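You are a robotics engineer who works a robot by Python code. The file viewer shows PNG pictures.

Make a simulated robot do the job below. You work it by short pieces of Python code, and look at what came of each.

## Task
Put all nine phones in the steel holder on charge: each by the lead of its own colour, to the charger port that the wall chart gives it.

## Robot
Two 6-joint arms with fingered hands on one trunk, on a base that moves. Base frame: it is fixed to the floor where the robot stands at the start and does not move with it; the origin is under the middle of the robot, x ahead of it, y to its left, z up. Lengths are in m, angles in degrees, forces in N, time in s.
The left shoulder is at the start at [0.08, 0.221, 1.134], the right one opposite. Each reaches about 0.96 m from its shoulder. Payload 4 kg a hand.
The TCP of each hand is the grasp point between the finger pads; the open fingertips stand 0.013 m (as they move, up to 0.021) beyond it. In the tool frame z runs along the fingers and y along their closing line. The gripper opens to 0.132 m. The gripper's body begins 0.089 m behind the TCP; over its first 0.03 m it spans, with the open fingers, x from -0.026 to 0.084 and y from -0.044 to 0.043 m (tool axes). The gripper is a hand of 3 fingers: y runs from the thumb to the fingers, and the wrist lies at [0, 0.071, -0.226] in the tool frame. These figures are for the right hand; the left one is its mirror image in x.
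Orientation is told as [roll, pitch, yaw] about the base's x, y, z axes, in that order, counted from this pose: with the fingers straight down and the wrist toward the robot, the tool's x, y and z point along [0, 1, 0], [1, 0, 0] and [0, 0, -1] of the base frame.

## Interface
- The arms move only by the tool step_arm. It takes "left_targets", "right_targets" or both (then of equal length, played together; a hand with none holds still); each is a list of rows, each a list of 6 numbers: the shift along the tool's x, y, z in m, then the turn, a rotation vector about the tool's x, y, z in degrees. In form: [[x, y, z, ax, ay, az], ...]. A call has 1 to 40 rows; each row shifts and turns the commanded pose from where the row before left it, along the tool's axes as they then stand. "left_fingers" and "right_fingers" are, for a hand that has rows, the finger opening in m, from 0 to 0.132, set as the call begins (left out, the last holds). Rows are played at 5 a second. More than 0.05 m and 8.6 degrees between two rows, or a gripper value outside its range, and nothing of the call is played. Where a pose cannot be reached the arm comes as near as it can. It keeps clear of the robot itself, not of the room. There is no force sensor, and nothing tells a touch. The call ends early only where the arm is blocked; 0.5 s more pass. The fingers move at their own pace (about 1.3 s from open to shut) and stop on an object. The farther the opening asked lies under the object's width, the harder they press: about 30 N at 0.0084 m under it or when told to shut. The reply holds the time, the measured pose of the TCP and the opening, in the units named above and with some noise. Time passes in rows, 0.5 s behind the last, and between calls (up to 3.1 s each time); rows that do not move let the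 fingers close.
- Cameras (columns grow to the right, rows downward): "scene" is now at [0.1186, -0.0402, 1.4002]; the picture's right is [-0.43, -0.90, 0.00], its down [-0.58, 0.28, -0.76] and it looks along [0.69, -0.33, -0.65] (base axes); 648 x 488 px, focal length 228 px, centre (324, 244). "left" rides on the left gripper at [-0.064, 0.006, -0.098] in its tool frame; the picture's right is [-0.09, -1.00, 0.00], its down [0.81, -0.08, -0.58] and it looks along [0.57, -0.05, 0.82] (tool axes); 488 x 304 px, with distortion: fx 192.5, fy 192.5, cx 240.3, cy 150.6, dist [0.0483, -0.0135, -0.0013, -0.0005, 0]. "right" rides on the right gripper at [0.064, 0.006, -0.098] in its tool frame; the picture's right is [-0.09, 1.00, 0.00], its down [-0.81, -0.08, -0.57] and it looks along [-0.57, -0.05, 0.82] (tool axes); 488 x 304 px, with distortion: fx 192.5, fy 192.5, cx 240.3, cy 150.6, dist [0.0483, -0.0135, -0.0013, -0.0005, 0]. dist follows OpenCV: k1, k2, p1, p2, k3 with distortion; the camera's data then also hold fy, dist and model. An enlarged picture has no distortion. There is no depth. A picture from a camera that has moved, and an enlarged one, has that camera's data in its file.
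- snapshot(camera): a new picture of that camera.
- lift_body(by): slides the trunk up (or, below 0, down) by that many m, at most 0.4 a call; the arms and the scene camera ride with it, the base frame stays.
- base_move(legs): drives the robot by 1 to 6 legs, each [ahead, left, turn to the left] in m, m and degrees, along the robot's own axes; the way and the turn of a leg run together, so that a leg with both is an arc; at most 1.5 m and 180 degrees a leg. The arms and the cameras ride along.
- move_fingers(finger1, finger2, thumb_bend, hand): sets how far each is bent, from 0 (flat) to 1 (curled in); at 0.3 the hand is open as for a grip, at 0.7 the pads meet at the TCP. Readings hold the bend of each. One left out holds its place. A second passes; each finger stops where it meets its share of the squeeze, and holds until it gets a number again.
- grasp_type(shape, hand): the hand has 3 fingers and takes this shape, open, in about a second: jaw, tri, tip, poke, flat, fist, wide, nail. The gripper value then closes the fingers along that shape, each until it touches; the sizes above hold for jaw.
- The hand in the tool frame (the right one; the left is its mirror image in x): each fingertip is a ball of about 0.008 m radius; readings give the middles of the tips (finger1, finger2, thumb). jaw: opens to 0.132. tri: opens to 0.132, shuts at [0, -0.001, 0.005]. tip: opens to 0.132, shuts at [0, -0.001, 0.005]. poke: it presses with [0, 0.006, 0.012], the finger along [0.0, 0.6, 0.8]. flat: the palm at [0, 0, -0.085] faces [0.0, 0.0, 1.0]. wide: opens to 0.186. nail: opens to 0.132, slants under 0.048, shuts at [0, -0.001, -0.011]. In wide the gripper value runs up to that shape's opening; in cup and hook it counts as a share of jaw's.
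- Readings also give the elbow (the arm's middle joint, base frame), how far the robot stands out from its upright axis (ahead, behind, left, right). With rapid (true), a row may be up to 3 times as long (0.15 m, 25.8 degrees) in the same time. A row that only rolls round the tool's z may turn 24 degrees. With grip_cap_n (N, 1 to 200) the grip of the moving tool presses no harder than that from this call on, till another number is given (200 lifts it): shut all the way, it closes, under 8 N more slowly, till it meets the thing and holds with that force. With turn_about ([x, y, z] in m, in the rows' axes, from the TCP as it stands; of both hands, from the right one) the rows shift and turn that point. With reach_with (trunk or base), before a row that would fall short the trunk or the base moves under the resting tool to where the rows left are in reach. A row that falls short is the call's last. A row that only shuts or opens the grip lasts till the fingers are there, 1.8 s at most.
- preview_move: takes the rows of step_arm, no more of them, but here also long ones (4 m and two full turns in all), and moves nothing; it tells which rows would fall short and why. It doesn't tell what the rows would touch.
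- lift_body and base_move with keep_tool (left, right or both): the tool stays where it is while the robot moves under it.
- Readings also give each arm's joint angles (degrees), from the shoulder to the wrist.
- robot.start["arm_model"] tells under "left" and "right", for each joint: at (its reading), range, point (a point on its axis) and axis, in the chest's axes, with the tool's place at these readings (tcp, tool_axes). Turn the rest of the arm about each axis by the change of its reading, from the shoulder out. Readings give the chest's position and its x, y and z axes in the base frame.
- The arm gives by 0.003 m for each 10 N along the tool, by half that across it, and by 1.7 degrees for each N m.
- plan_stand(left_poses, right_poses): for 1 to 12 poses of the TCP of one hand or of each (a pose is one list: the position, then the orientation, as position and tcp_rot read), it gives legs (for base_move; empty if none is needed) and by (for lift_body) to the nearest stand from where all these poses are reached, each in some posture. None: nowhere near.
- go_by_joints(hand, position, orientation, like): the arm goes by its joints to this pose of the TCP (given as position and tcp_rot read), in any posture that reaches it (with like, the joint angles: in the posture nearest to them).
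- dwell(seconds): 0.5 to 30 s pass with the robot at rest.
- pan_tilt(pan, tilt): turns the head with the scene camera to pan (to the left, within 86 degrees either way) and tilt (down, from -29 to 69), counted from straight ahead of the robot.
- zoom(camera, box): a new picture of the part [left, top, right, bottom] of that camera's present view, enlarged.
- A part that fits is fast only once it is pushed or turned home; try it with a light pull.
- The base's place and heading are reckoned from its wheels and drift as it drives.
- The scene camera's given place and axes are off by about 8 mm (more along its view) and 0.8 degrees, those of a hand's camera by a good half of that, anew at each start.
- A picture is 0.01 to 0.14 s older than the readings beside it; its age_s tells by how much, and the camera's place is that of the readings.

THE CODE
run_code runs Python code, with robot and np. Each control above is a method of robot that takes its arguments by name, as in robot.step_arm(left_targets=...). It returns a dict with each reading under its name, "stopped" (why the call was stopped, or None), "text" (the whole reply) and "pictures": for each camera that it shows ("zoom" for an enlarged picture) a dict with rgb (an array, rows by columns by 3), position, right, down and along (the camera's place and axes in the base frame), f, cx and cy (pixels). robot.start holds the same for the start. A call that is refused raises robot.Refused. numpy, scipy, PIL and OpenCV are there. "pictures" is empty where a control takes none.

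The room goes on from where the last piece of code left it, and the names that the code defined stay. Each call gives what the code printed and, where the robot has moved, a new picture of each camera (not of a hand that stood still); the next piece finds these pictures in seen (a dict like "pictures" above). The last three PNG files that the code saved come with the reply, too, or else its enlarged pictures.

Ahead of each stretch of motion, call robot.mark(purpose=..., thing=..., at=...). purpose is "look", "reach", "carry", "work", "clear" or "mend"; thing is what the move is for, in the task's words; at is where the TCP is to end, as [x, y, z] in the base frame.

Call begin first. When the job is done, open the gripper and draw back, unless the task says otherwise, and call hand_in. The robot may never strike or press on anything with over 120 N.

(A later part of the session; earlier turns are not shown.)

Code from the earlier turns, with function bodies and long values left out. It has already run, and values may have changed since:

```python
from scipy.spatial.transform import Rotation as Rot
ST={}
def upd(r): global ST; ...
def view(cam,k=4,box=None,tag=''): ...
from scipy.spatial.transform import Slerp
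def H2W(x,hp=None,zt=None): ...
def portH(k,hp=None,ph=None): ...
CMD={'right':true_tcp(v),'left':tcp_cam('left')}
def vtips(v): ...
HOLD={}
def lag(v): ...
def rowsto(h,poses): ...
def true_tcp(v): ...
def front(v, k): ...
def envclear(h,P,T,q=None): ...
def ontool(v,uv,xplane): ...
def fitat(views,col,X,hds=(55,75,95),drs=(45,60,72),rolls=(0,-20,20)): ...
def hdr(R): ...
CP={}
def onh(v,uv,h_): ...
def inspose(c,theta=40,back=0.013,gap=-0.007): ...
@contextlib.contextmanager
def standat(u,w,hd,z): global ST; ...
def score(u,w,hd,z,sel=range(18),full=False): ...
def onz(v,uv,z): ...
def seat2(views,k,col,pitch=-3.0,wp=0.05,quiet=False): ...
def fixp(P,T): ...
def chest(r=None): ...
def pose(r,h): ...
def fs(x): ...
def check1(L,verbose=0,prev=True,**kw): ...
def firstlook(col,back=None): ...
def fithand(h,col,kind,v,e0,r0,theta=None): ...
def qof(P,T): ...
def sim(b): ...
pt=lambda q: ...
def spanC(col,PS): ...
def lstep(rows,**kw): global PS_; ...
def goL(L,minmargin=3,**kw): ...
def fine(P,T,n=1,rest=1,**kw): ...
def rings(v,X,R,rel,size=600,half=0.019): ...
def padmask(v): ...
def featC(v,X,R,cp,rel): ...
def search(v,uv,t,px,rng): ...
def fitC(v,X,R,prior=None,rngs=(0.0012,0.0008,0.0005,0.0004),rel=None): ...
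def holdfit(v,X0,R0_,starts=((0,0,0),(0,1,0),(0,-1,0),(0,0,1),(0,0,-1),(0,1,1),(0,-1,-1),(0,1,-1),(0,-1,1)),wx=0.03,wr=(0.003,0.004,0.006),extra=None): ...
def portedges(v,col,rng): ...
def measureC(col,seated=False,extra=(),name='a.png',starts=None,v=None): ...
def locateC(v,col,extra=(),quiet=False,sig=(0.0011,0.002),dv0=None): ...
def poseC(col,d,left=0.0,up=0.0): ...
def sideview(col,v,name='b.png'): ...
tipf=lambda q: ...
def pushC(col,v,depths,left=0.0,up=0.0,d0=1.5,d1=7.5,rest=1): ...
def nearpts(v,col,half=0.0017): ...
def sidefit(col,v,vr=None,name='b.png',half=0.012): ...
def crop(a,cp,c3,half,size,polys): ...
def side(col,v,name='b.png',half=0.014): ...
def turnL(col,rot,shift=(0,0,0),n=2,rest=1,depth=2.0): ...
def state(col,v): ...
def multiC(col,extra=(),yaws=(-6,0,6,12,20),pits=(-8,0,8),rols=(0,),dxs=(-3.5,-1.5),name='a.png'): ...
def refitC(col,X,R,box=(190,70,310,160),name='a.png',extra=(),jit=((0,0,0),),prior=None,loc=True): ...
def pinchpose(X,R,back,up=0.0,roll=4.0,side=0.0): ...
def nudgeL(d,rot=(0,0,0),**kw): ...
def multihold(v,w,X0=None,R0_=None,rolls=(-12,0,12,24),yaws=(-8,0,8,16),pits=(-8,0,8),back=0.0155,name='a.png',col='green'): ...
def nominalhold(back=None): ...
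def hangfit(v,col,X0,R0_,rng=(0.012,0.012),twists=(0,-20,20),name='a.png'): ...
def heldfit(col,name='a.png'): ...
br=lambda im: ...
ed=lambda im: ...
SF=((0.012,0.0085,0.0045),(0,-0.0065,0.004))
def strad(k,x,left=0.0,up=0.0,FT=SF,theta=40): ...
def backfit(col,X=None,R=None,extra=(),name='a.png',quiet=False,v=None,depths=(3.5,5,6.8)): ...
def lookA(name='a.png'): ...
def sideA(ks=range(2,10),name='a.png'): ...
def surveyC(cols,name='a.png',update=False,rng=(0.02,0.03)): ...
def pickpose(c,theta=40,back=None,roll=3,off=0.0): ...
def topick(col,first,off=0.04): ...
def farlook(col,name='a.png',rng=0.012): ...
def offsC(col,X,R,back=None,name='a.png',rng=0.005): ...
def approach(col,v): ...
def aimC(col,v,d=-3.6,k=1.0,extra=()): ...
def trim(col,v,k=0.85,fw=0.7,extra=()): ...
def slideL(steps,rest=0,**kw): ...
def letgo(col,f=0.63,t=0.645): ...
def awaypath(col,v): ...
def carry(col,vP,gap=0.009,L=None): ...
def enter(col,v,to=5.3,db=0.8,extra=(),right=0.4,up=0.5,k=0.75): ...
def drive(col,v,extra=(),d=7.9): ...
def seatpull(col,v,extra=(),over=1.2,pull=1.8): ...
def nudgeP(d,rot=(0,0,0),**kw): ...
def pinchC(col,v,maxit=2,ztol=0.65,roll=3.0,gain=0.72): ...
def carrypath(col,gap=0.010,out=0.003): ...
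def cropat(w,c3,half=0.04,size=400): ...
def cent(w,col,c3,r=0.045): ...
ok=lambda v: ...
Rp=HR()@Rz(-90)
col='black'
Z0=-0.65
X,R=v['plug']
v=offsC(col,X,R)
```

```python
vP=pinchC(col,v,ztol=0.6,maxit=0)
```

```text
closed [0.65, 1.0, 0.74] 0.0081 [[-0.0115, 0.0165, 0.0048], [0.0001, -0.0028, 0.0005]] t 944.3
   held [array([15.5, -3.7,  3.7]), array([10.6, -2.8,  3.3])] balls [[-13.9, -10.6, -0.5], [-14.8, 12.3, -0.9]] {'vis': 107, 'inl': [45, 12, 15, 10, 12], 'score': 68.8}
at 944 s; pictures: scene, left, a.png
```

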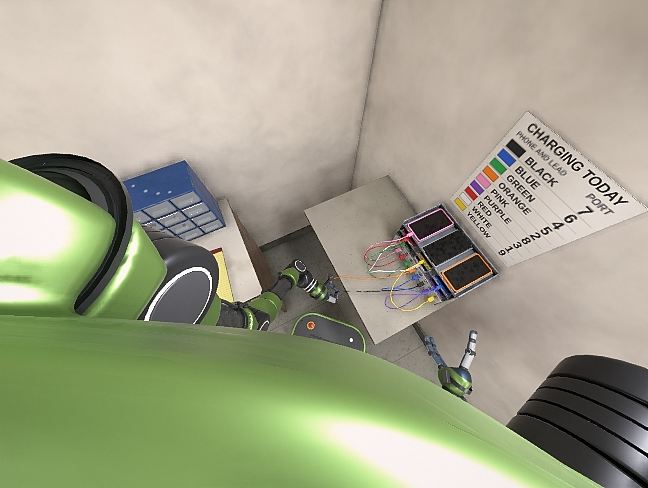

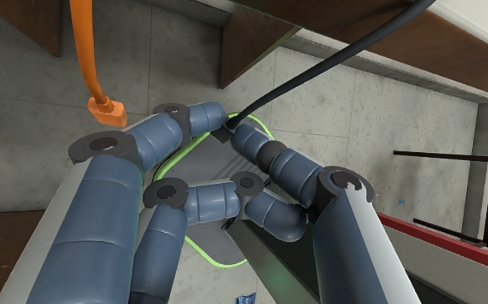

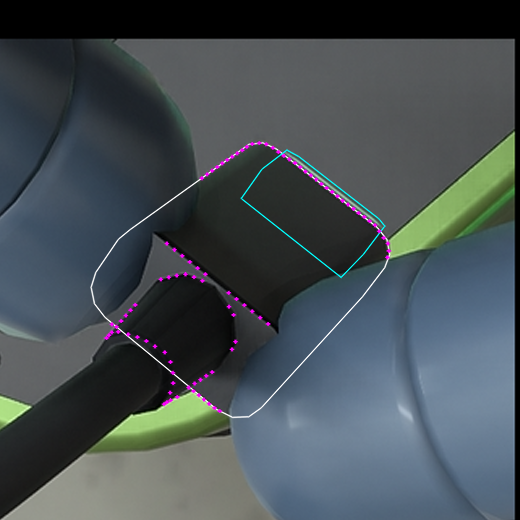

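```python
HOLDk=(HOLD['left'] if isinstance(HOLD,dict) else HOLD)
CMD['left']=true_tcp(vP);L=carrypath(col,0.009,0.008);v=carry(col,vP,L=L)
```

```text
left 31 rows margin 23 jump 7 {'wall': (212, 30), 'holder': (28, 30), 'table': (28, 4), 'desk': (120, 0), 'body': (43, 4)} right arm 225 end q [-52.  14.  85. -25. -87. -46.]
   span 0.328 0.328
   loc specks 5 digits 2 extra 0 ports {'black': 25, 'orange': 42} med 0.08 0.07 dv [0.4 0.8 0.7] [0.08 0.03 0.01] sd [0.12 0.19 0.15]
   tip in/left/up [-8.77 -1.41  3.29] ang [-0.4 -1.5  0.5] | slip [-0.5  0.1  0.9] [-0.2 -1.8  0.6] lag [-0.8   1.53 -2.27] front -0.75 {'vis': 110, 'inl': [42, 10, 16, 15, 9], 'score': 64.1} t 951.5
   bend [0.65, 1.0, 0.75] open 0.0081 in hand [array([14.9, -3.8,  4.5]), array([10.4, -4.6,  3.8])] balls [[-13.6, -10.6, -1.0], [-14.1, 12.3, -1.2]]
at 952 s; pictures: scene, left, a.png, b.png
```

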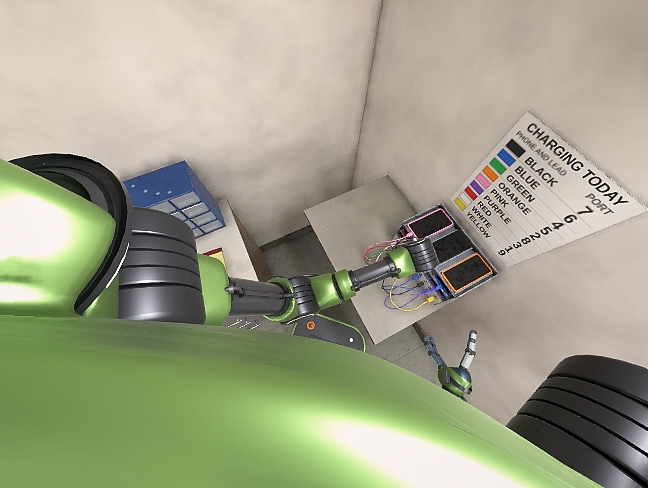

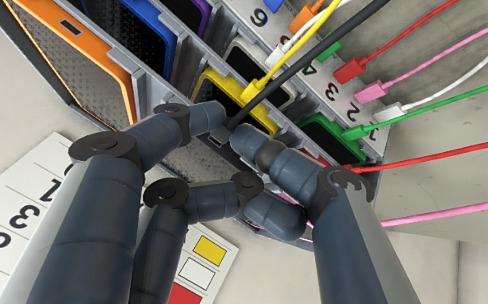

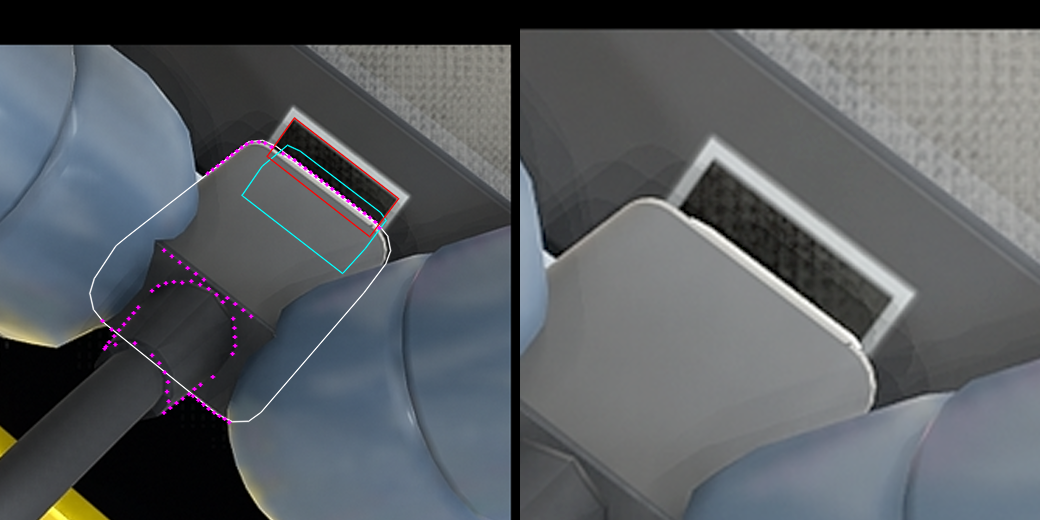

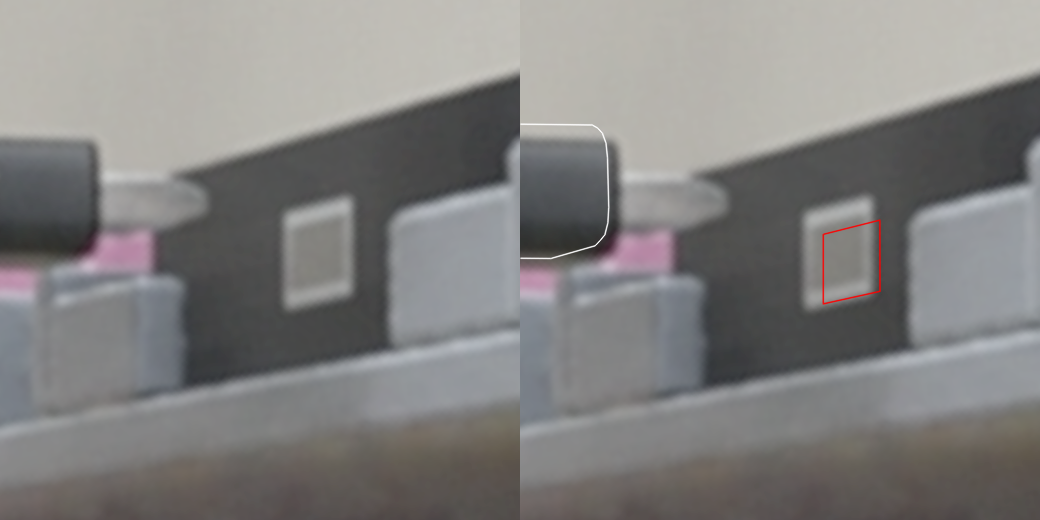

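```python
db=1.4;BIAS=np.array([-0.35,0.9]);NP=nearpts(v,col);print(len(NP))
v=aimC(col,v,d=-2.2-db,k=0.55,extra=NP);side(col,v);state(col,v)
```

```text
15
   loc specks 3 digits 2 extra 15 ports {'black': 42, 'orange': 42} med 0.08 0.06 dv [-1.3  1.2  0.3] [ 0.12  0.04 -0.  ] sd [0.1  0.16 0.11]
   tip in/left/up [-4.94 -1.39  0.69] ang [ 2.1 -0.7 -0. ] | slip [ 0.1 -0.   0.1] [ 1.9 -0.4 -0.1] lag [1.46 0.53 1.53] front -1.84 {'vis': 110, 'inl': [35, 7, 16, 16, 6], 'score': 53.4} t 952.6
   bend [0.65, 1.0, 0.75] open 0.0081 in hand [array([15. , -3.8,  4.7]), array([12.3, -5. ,  3.7])] balls [[-13.7, -10.6, -0.6], [-14.3, 12.3, -1.7]]
at 953 s; pictures: scene, left, a.png, b.png
```

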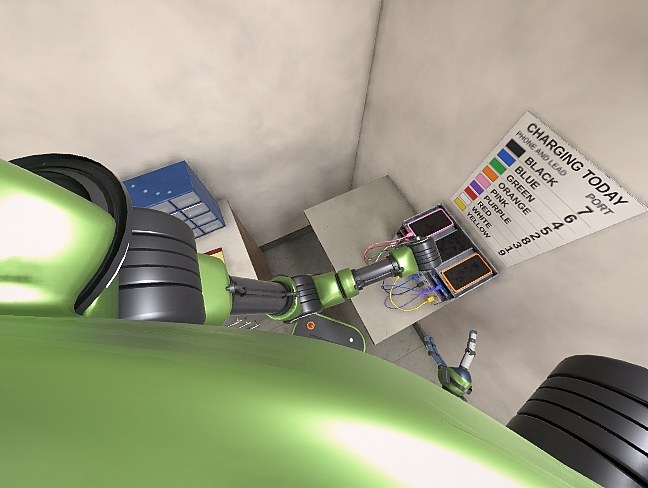

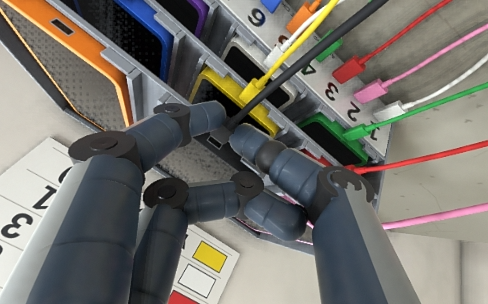

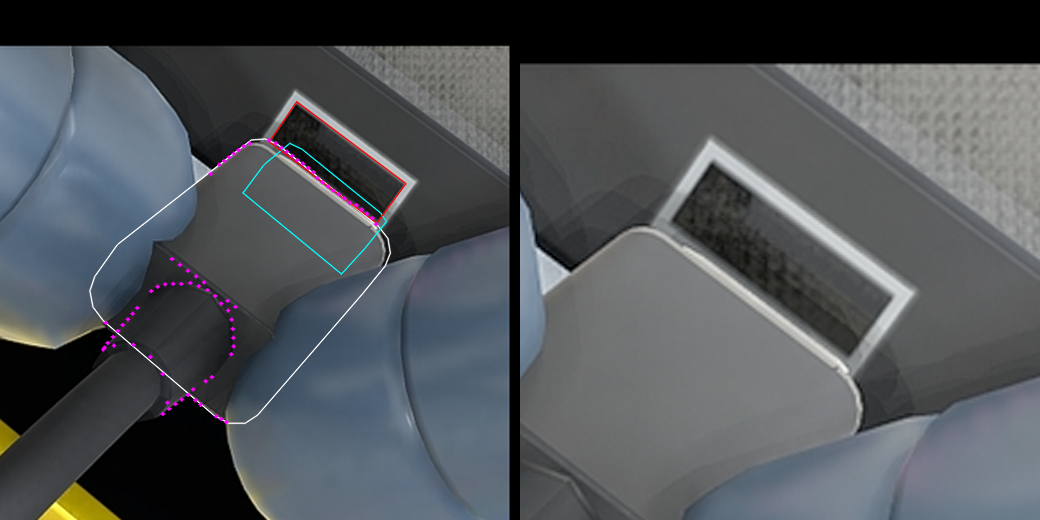

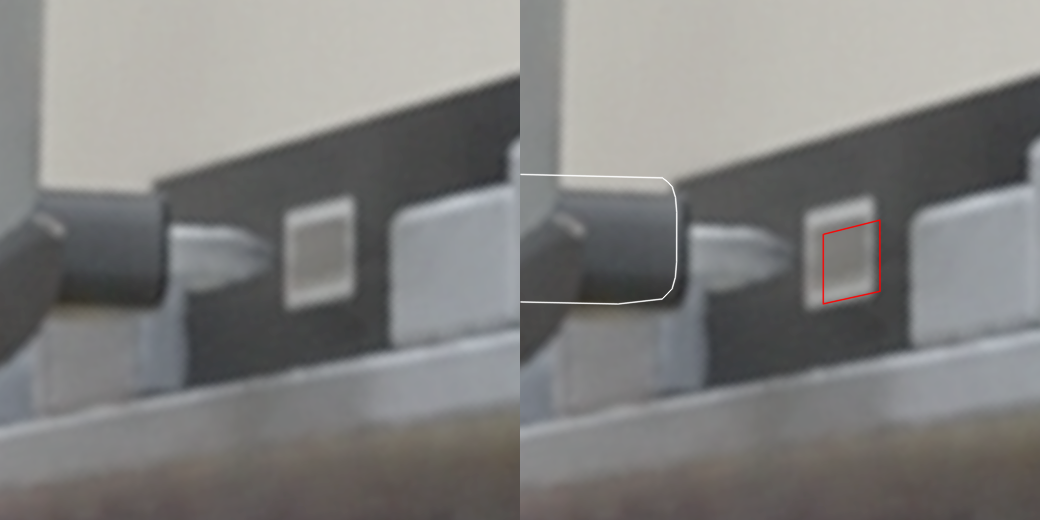

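```python
v=enter(col,v,to=5.4,db=db,extra=NP,k=0.9,right=0.2,up=0.0)
```

```text
slide [9.  0.7 0.2]
   loc specks 3 digits 2 extra 15 ports {'black': 6, 'orange': 42} med 0.1 0.14 dv [-0.2  0.3 -1.3] [ 0.06 -0.06 -0.05] sd [0.16 0.17 0.15]
   tip in/left/up [ 0.35 -0.91  1.08] ang [0.2 1.4 0.4] | slip [-1.3  0.2 -0.4] [-1.9  1.9  0.4] lag [3.8  1.06 0.62] front 1.2 {'vis': 111, 'inl': [44, 10, 16, 14, 5], 'score': 64.5} t 954.2
   bend [0.65, 1.0, 0.75] open 0.008 in hand [array([13.7, -3.6,  4.2]), array([10.3, -3.2,  4.3])] balls [[-12.4, -10.7, -1.0], [-12.8, 12.2, -1.3]]
at 954 s; pictures: scene, left, a.png, b.png
```

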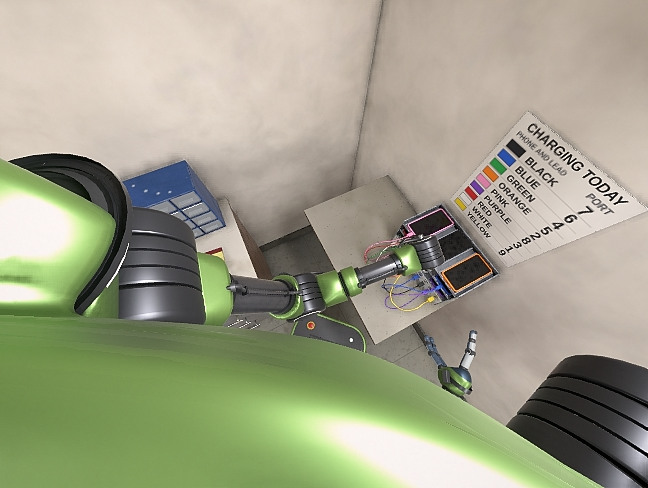

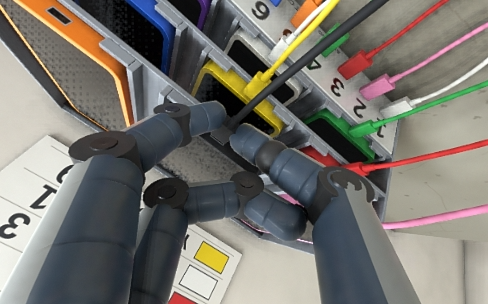

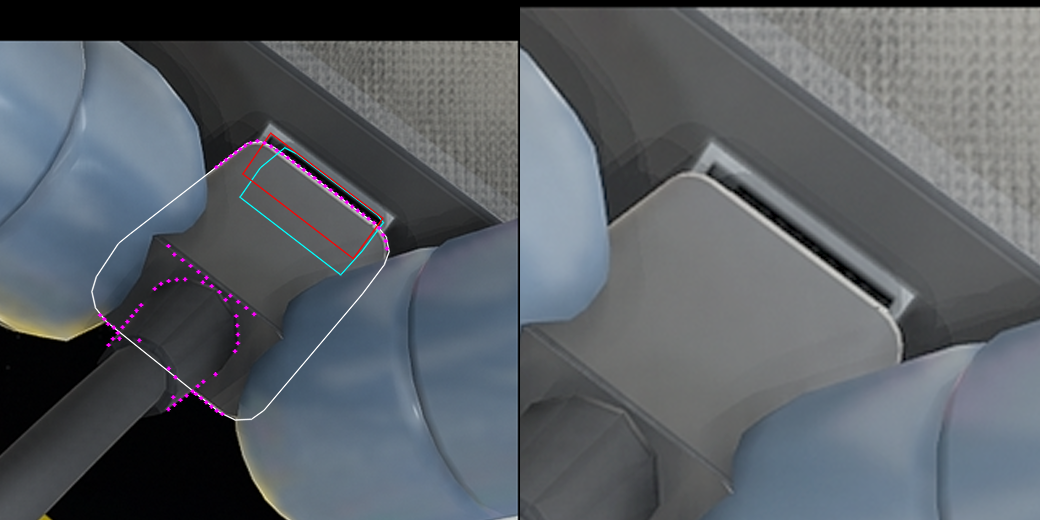

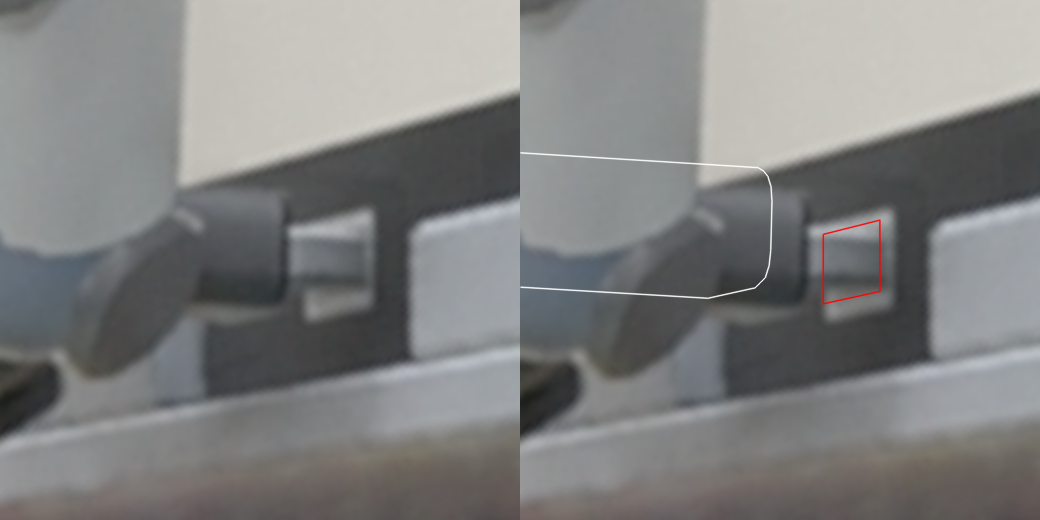

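```python
slideL([(1.6,0.1,-0.2),(2.0,0,0.1),(2.0,0,0.3),(1.9,0,0.1),(1.7,0,0)],rest=1,grip_cap_n=30)
v=measureC(col,seated=True,extra=NP);state(col,v);side(col,v)
```

```text
slide [9.2 0.1 0.3]
   loc specks 2 digits 2 extra 14 ports {'orange': 27} med 0.11 0.16 dv [-2.1  1.3  0.4] [ 0.06 -0.03  0.06] sd [0.21 0.23 0.19]
   tip in/left/up [ 8.86 -1.34  2.74] ang [-0.7  2.2 -1.5] | slip [-0.1  0.1  1.6] [-0.7  0.8 -1.6] lag [4.4  1.43 0.83] front 6.98 {'vis': 96, 'inl': [26, 0, 7, 0, 9], 'score': 27.2} t 955.4
   bend [0.67, 1.0, 0.76] open 0.0051 in hand [array([13.5, -3.8,  5.8]), array([ 9.6, -2.3,  2.8])] balls [[-13.4, -8.6, -4.7], [-13.1, 11.8, -2.9]]
at 956 s; pictures: scene, left, a.png, b.png
```

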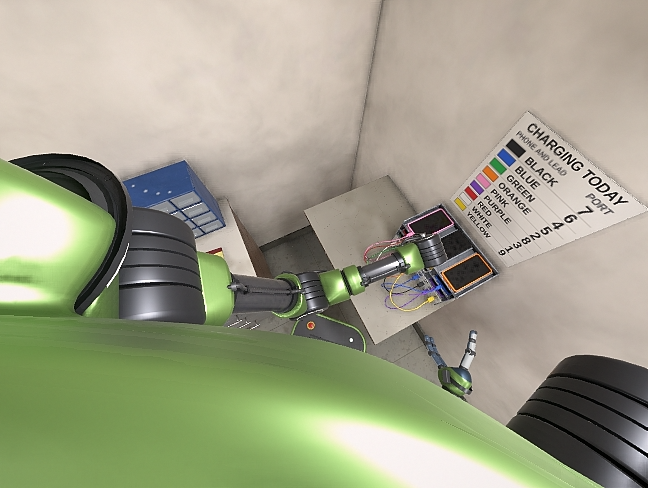

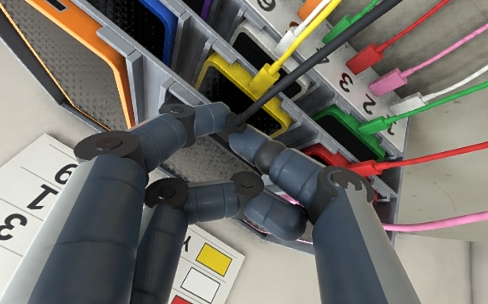

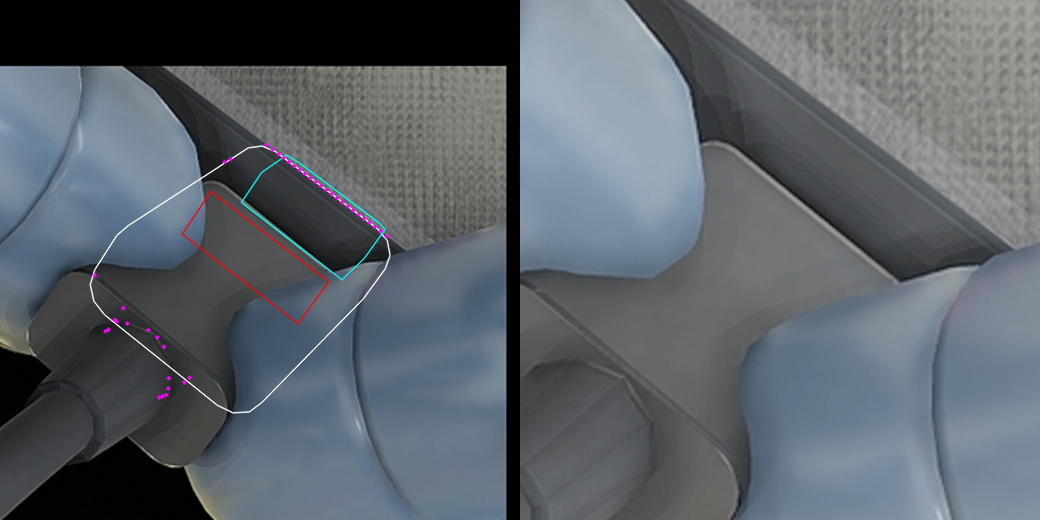

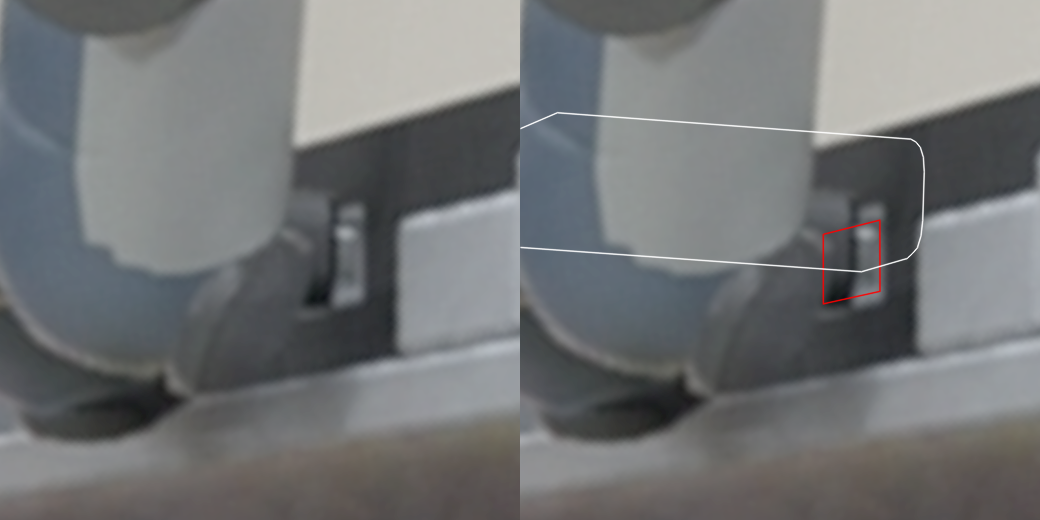

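```python
v=multiC(col,NP,yaws=(-10,-5,0,5),pits=(-5,0,4),dxs=(-4.5,-3,-1.5));state(col,v);print(front(v,col));side(col,v);print(ST['left_fingertips'])
```

```text
loc specks 2 digits 2 extra 14 ports {'orange': 27} med 0.11 0.16 dv [-2.1  1.3  0.4] [ 0.06 -0.03  0.06] sd [0.21 0.23 0.19]
   front [-3.13 -0.37  1.23] tip [ 3.86 -0.5   1.05] ang [ 1.7  1.5 -1. ] lag [4.4  1.43 0.83] {'vis': 110, 'inl': [37, 14, 13, 6, 9], 'score': 57.4} balls [[-11.9, -9.5, -1.0], [-11.0, 10.9, 0.4]]
   bend [0.67, 1.0, 0.76] open 0.0051 in hand [array([ 8.6, -3. ,  3.8]), array([12. , -2.9,  3.2])] balls [[-8.5, -9.3, -2.2], [-8.0, 11.1, -1.4]]
2.77
[[-0.0119, 0.0132, 0.0049], [0.0123, -0.0216, -0.044], [0.0001, -0.0028, 0.0005]]
at 956 s; pictures: a.png, b.png
```

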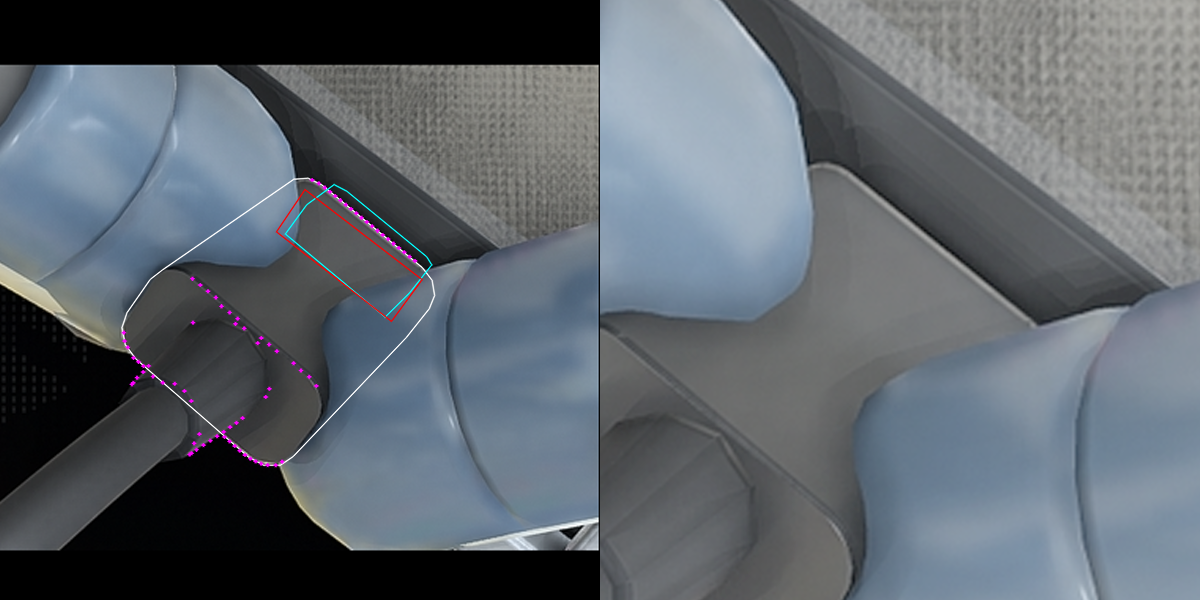

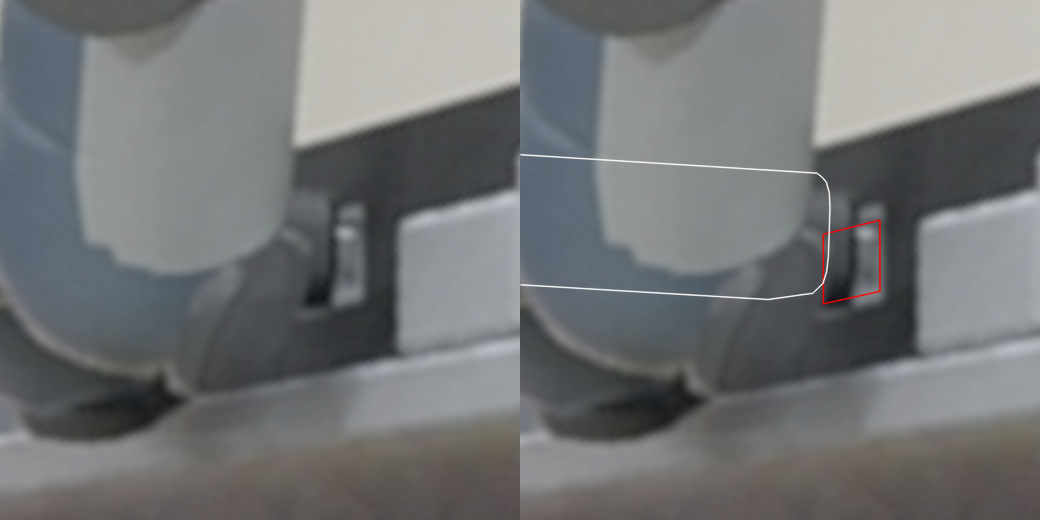

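```python
robot.mark(purpose='mend',thing='black lead, phone-end plug: fingertips behind it',at=strad(col,-31)[0].round(3).tolist())
slideL([(-2,-0.5,-0.3),(-1.9,-0.5,-0.2)])
upd(robot.move_fingers(finger1=0.635,thumb_bend=0.66,hand='left'))
v=multiC(col,NP,yaws=(-6,-1,4),pits=(-4,0,4),dxs=(-4,-2.5));state(col,v);print(front(v,col));side(col,v);print(ST['left_fingertips'])
```

```text
slide [-3.9 -1.  -0.5]
   loc specks 3 digits 2 extra 15 ports {'orange': 29} med 0.06 0.11 dv [-1.2  1.5  0. ] [ 0.07 -0.06  0.07] sd [0.2  0.2  0.17]
   front [-2.08 -0.41  0.7 ] tip [ 4.92 -0.36  0.87] ang [-1.8 -1.4  0.5] lag [0.47 1.29 0.69] {'vis': 182, 'inl': [103, 7, 18, 10, 4], 'score': 120.3} balls [[-9.8, -16.4, 1.9], [-14.0, 19.5, -8.7]]
   bend [0.63, 1.0, 0.66] open 0.0228 in hand [array([ 9.6, -2.1,  3.8]), array([ 8.6, -5.8,  4.2])] balls [[-7.9, -16.0, 0.9], [-11.9, 20.3, -8.5]]
2.69
[[-0.0123, 0.0204, 0.0045], [0.0123, -0.0216, -0.044], [-0.0008, -0.0155, 0.004]]
at 957 s; pictures: scene, left, a.png, b.png
```

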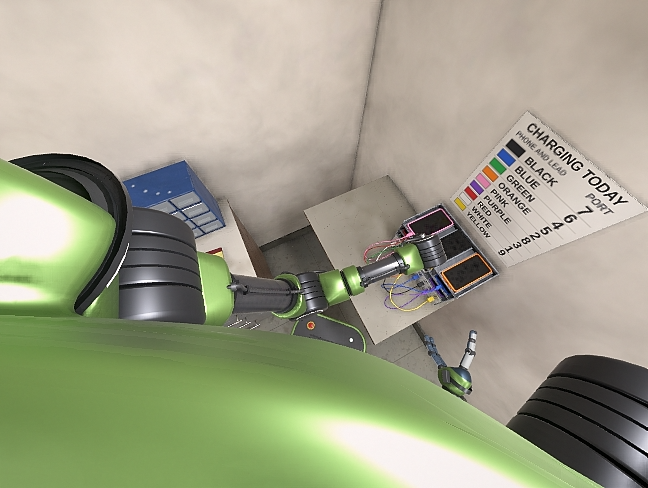

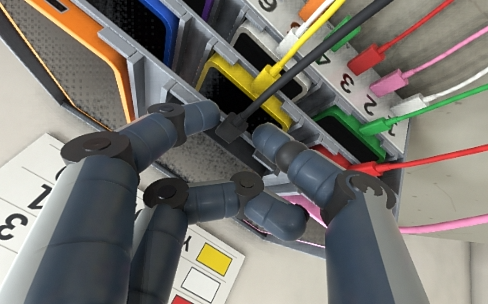

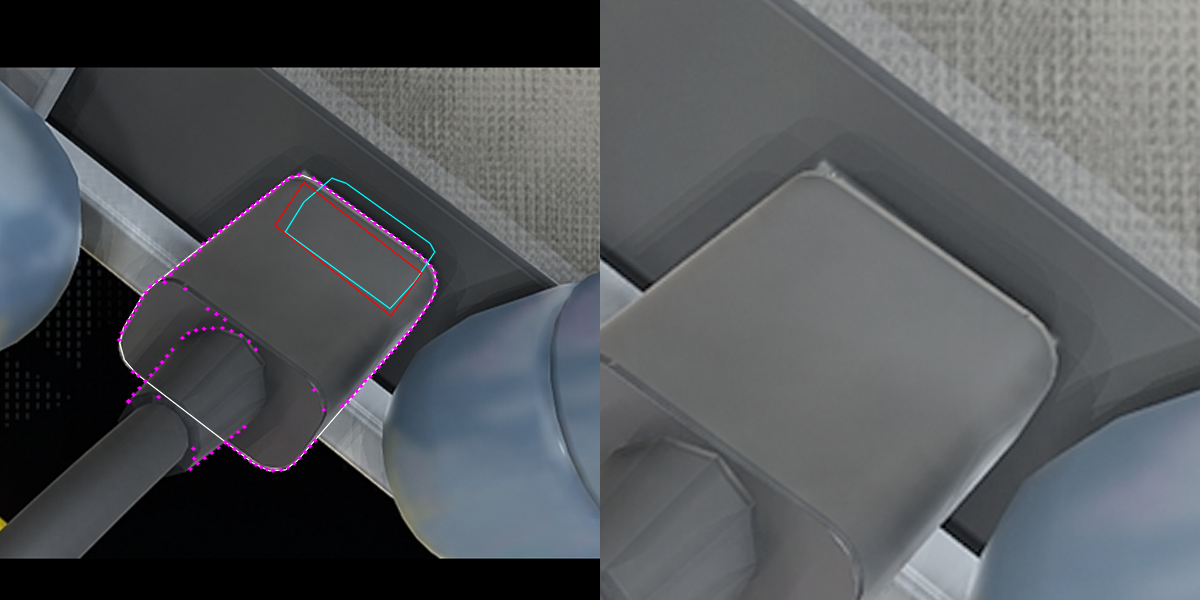

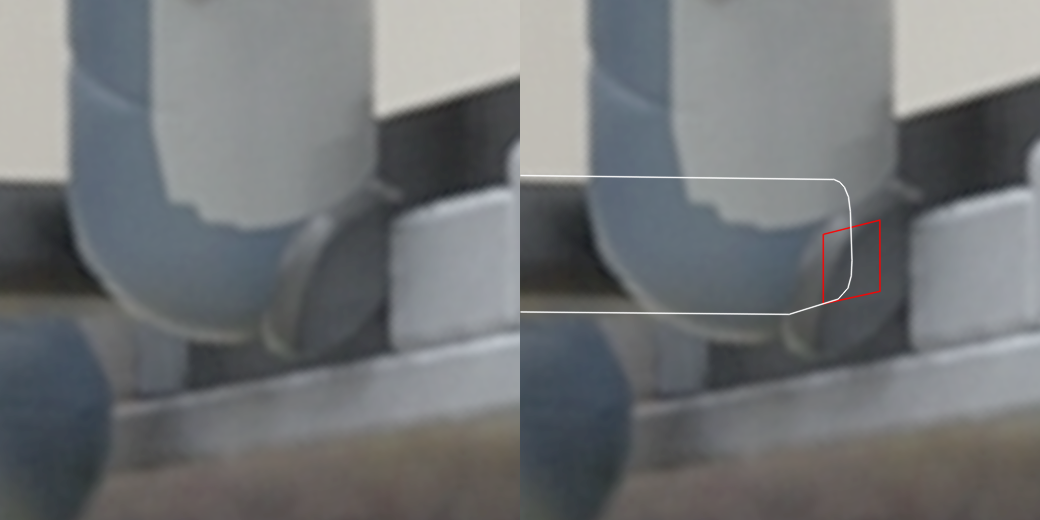

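```python
CMD['left']=true_tcp(v);P,T=CMD['left'];P2,T2=strad(col,-30.0,left=-0.7,up=0.9,FT=SF);O=H2W(portH(col))
sl=Slerp([0,1],Rot.from_matrix([T,T2]));ps=[]
for f in (0.15,0.42,0.72,1): ps.append((P+(P2-P)*f,sl(f).as_matrix()))
for p,R_ in ps: print(((p+np.array(ST['left_fingertips'])[[0,2]]@R_.T-O)@Rp*1000).round(1).tolist(),{k:round(x*1000) for k,x in envclear('left',p,R_).items()},qof(p,R_).round(0))
rows,_=rowsto('left',ps);print(np.round(rows,4).tolist());lstep(rows+[[0]*6])
v=multiC(col,NP,yaws=(-4,0,4),pits=(-3,1),dxs=(-2.5,-1.2));side(col,v);print(front(v,col))
P,T=true_tcp(v);print('closed would be',((P+np.array([[-0.0124,0.0076,0.0049],[-0.0004,-0.0082,0.004]])@T.T-O)@Rp*1000).round(1).tolist())
```

```text
[[-12.1, -17.0, 2.5], [-17.1, 18.9, -7.9]] {'wall': 194, 'holder': 12, 'table': 165, 'desk': 353, 'body': 212} [-52.  17.  81. -26. -88. -45.]
[[-16.1, -18.0, 3.5], [-22.7, 17.8, -6.4]] {'wall': 199, 'holder': 16, 'table': 167, 'desk': 350, 'body': 206} [-53.  16.  82. -27. -89. -41.]
[[-20.5, -18.9, 4.6], [-28.9, 16.6, -4.8]] {'wall': 204, 'holder': 20, 'table': 168, 'desk': 347, 'body': 200} [-55.  15.  84. -29. -91. -37.]
[[-24.6, -19.8, 5.7], [-34.7, 15.4, -3.2]] {'wall': 209, 'holder': 24, 'table': 169, 'desk': 344, 'body': 195} [-56.  15.  84. -31. -92. -33.]
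[[-0.0021, -0.0002, -0.0022, 0.7579, 1.2797, -0.8607], [-0.0037, -0.0004, -0.004, 1.3641, 2.3034, -1.5492], [-0.0039, -0.0007, -0.0046, 1.5157, 2.5593, -1.7213], [-0.0035, -0.0009, -0.0044, 1.4147, 2.3887, -1.6066]]
   loc specks 3 digits 1 extra 12 ports {'orange': 22} med 0.09 0.04 dv [-1.   2.3 -0.6] [ 0.06 -0.05 -0.04] sd [0.21 0.25 0.19]
   front [-2.54 -0.57  0.76] tip [ 4.46 -0.5   0.84] ang [-1.3 -0.6  0.6] lag [-0.66 -0.39 -0.32] {'vis': 169, 'inl': [86, 17, 16, 13, 11], 'score': 109.1} balls [[-24.1, -19.4, 6.1], [-34.0, 15.8, -3.0]]
2.79
closed would be [[-29.8, -9.5, 0.4], [-30.3, 10.4, 0.3]]
at 959 s; pictures: scene, left, a.png, b.png
```

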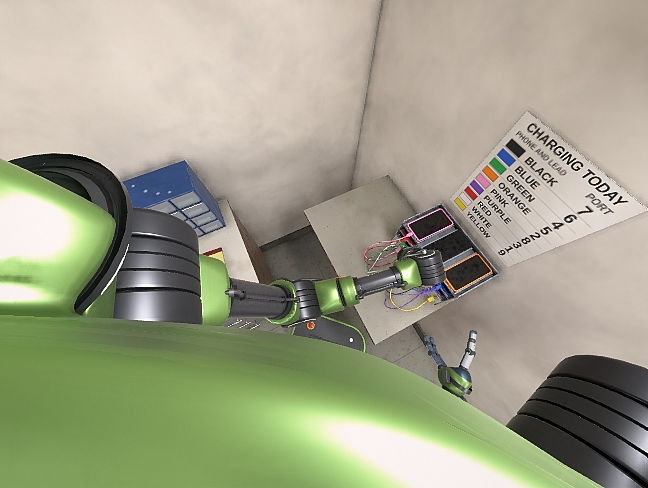

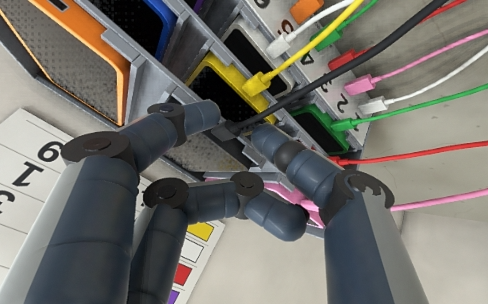

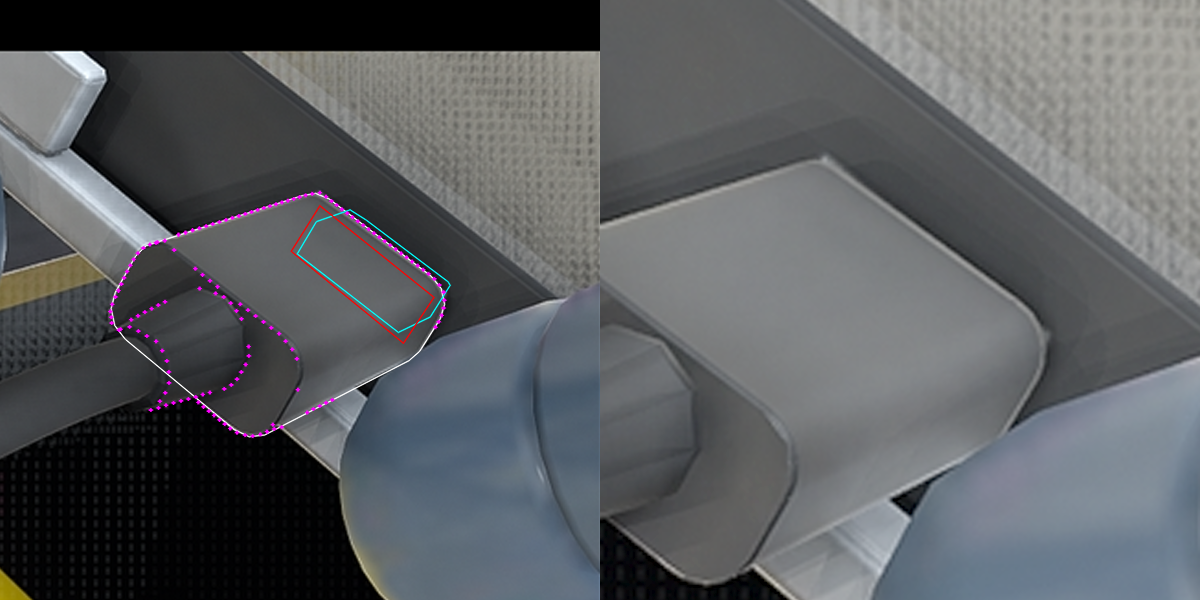

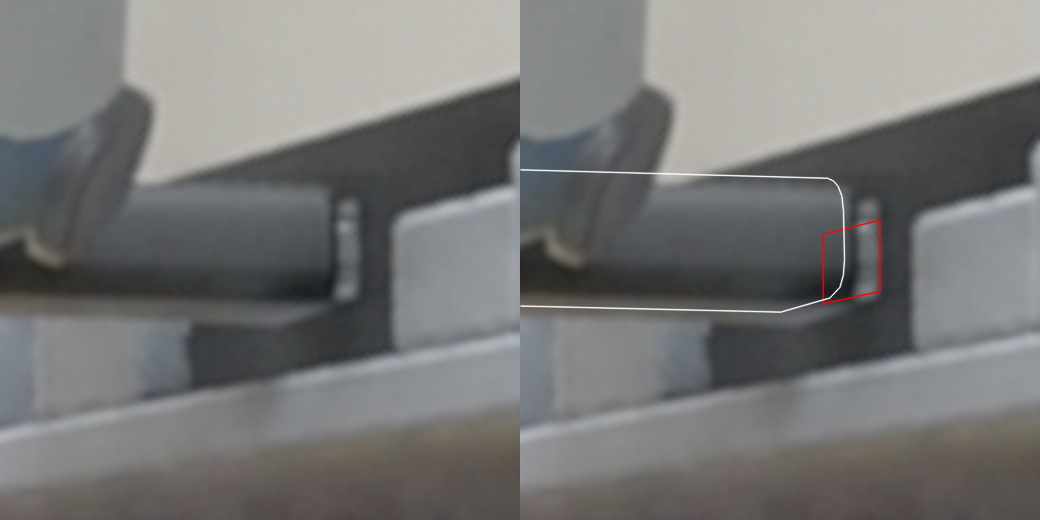

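```python
upd(robot.move_fingers(finger1=0.703,thumb_bend=0.715,hand='left'))
vv=view('left',4,[28,0,428,290],f'left {col} phone');locateC(vv,col,NP);b=((vtips(vv)-O)@Rp*1000)[[0,2]];print(b.round(1).tolist(),lag(vv),ST['left_bend'])
assert abs(b[:,1].mean())<1.6 and abs(b[:,2].mean())<1.5 and -32.5<b[:,0].mean()<-28
robot.mark(purpose='work',thing='black lead, phone-end plug pressed home in the black phone',at=(CMD['left'][0]+Rp@[0.009,0,0.001]).round(3).tolist())
d=-26.5-b[:,0].mean()+5.3;la=-b[:,1].mean()*0.8;up=0.9-b[:,2].mean()*0.8
slideL([(round(d/5,2),round(la*f,2),round(up*g,2)) for f,g in ((0.5,0.2),(0.5,0.25),(0,0.25),(0,0.2),(0,0.1))],rest=1)
v=backfit(col,extra=NP,depths=(5,6.8));side(col,v);print(ST['left_fingertips'])
```

```text
loc specks 5 digits 1 extra 11 ports {'orange': 21} med 0.09 0.07 dv [-0.8  2.3 -0.8] [ 0.02 -0.08 -0.09] sd [0.25 0.22 0.22]
[[-28.6, -10.1, 0.5], [-31.0, 10.8, 1.1]] [-0.41 -0.62 -0.3 ] [0.7, 1.0, 0.71]
slide [ 8.6 -0.3  0.2]
   loc specks 6 digits 1 extra 11 ports {'orange': 18} med 0.09 0.03 dv [-0.6  0.9 -0.7] [ 0.06  0.   -0.05] sd [0.2  0.21 0.18]
   tip [ 6.03 -0.04  0.34] ang [-1.1 -1.9  0.7] lag [ 4.83 -0.06  0.41] front 2.71 {'vis': 54, 'inl': [37, 4, 0, 5, 0], 'score': 41.4} balls [[-26.5, -9.0, -0.6], [-26.8, 10.3, -0.2]] [0.7, 1.0, 0.7] t 960.9
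[[-0.0118, 0.0067, 0.0054], [0.0123, -0.0216, -0.044], [0.0002, -0.0084, 0.0043]]
at 961 s; pictures: scene, left, a.png, b.png
```

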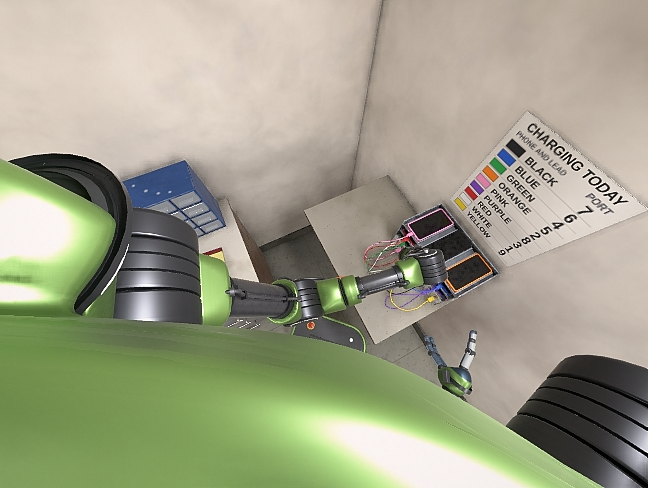

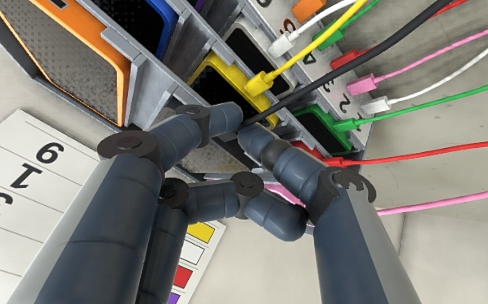

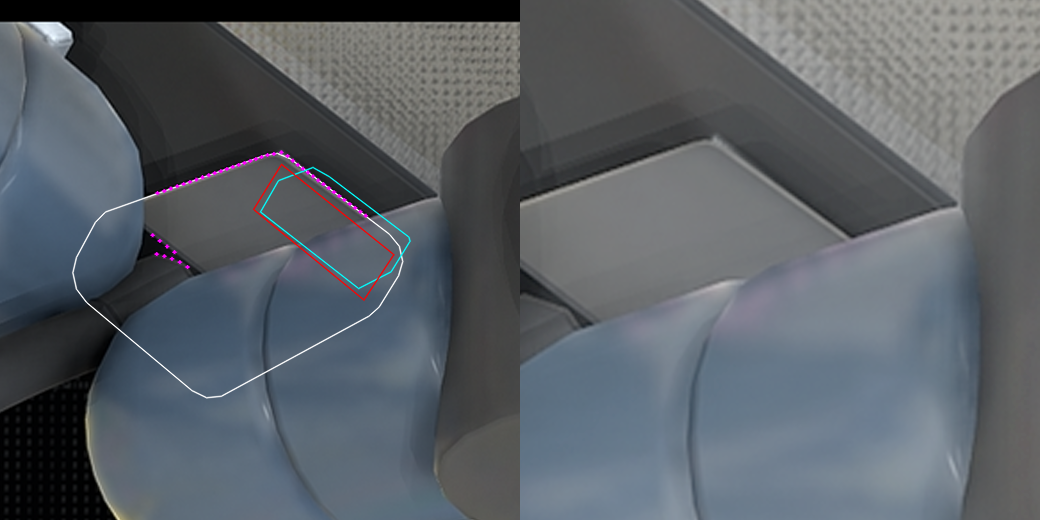

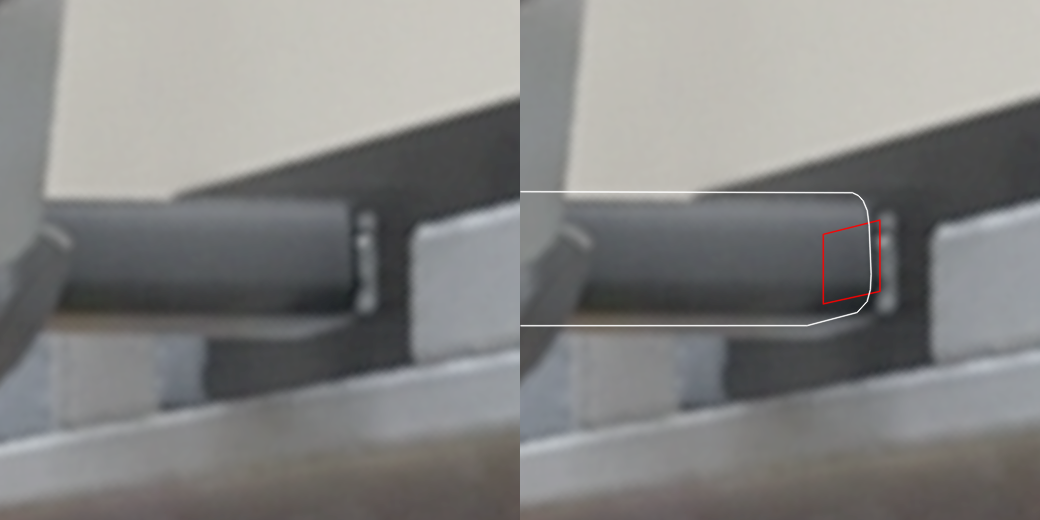

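```python
slideL([(1.2,-0.2,0.5),(1.3,0,0.3)],rest=1)
v=backfit(col,extra=NP,depths=(5,6.8));side(col,v);print(ST['left_fingertips'])
```

```text
slide [ 2.5 -0.2  0.8]
   loc specks 5 digits 1 extra 9 ports {'orange': 11} med 0.08 0.06 dv [-1.   1.9 -0.3] [ 0.07 -0.02 -0.02] sd [0.22 0.26 0.23]
   tip [ 7.09  0.5  -0.03] ang [-0.5  2.1  1.2] lag [ 4.58 -0.12  0.53] front 3.39 {'vis': 53, 'inl': [34, 5, 0, 3, 2], 'score': 39.8} balls [[-25.2, -10.3, 1.4], [-24.9, 11.4, 0.8]] [0.71, 1.0, 0.69] t 962.1
[[-0.0128, 0.0075, 0.0035], [0.0123, -0.0216, -0.044], [0.0006, -0.0096, 0.0035]]
at 962 s; pictures: scene, a.png, b.png
```

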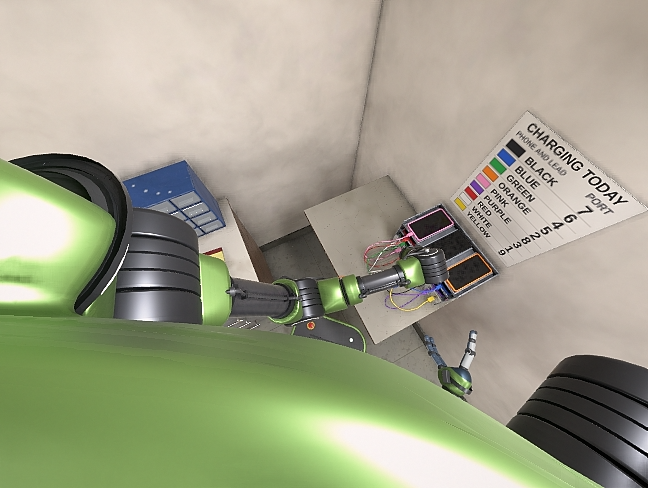

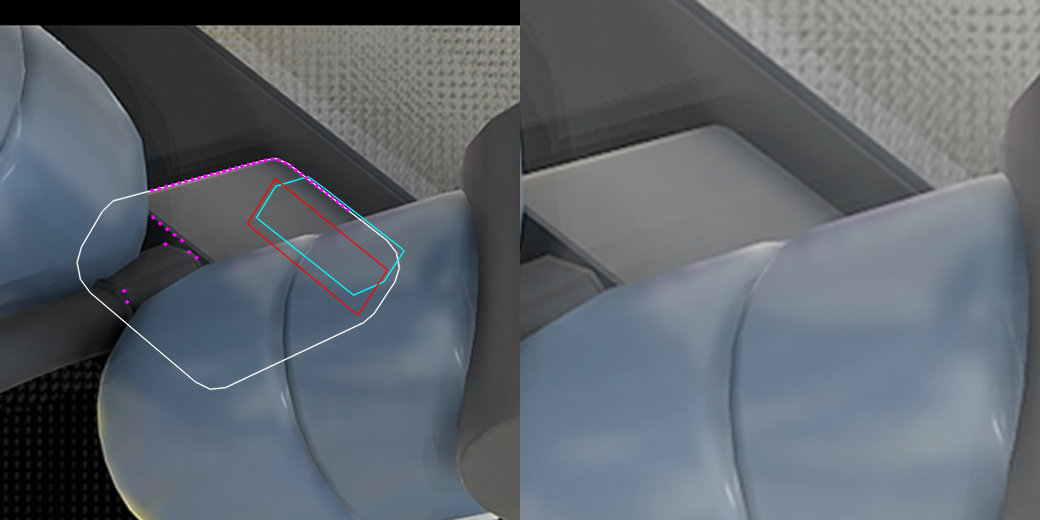

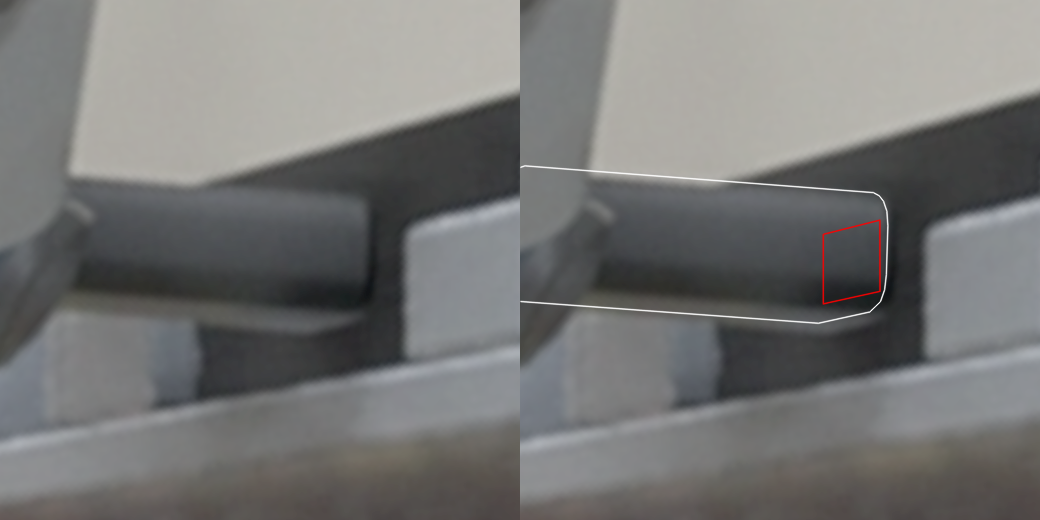

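```python
slideL([(1.0,0,-0.6),(0,0,0),(-3,0,-0.6),(-3,0,-0.4),(-3.2,0,-0.2)],rest=0)
v=backfit(col,extra=NP,depths=(5.5,6.8));side(col,v);print(ST['left_fingertips'])
```

```text
slide [-8.2  0.  -1.8]
   loc specks 4 digits 1 extra 12 ports {'orange': 17} med 0.08 0.05 dv [-0.1  1.6 -0.2] [ 0.   -0.09 -0.01] sd [0.23 0.24 0.22]
   tip [6.06 0.79 0.46] ang [-1.8 -1.7 -0.8] lag [-0.79 -0.08 -0.91] front 2.9 {'vis': 61, 'inl': [39, 6, 0, 2, 1], 'score': 45.0} balls [[-28.0, -6.8, -1.5], [-28.2, 11.0, 0.5]] [0.71, 1.0, 0.68] t 963.8
[[-0.0119, 0.0036, 0.0053], [0.0123, -0.0216, -0.044], [0.0001, -0.0096, 0.0031]]
at 964 s; pictures: scene, a.png, b.png
```

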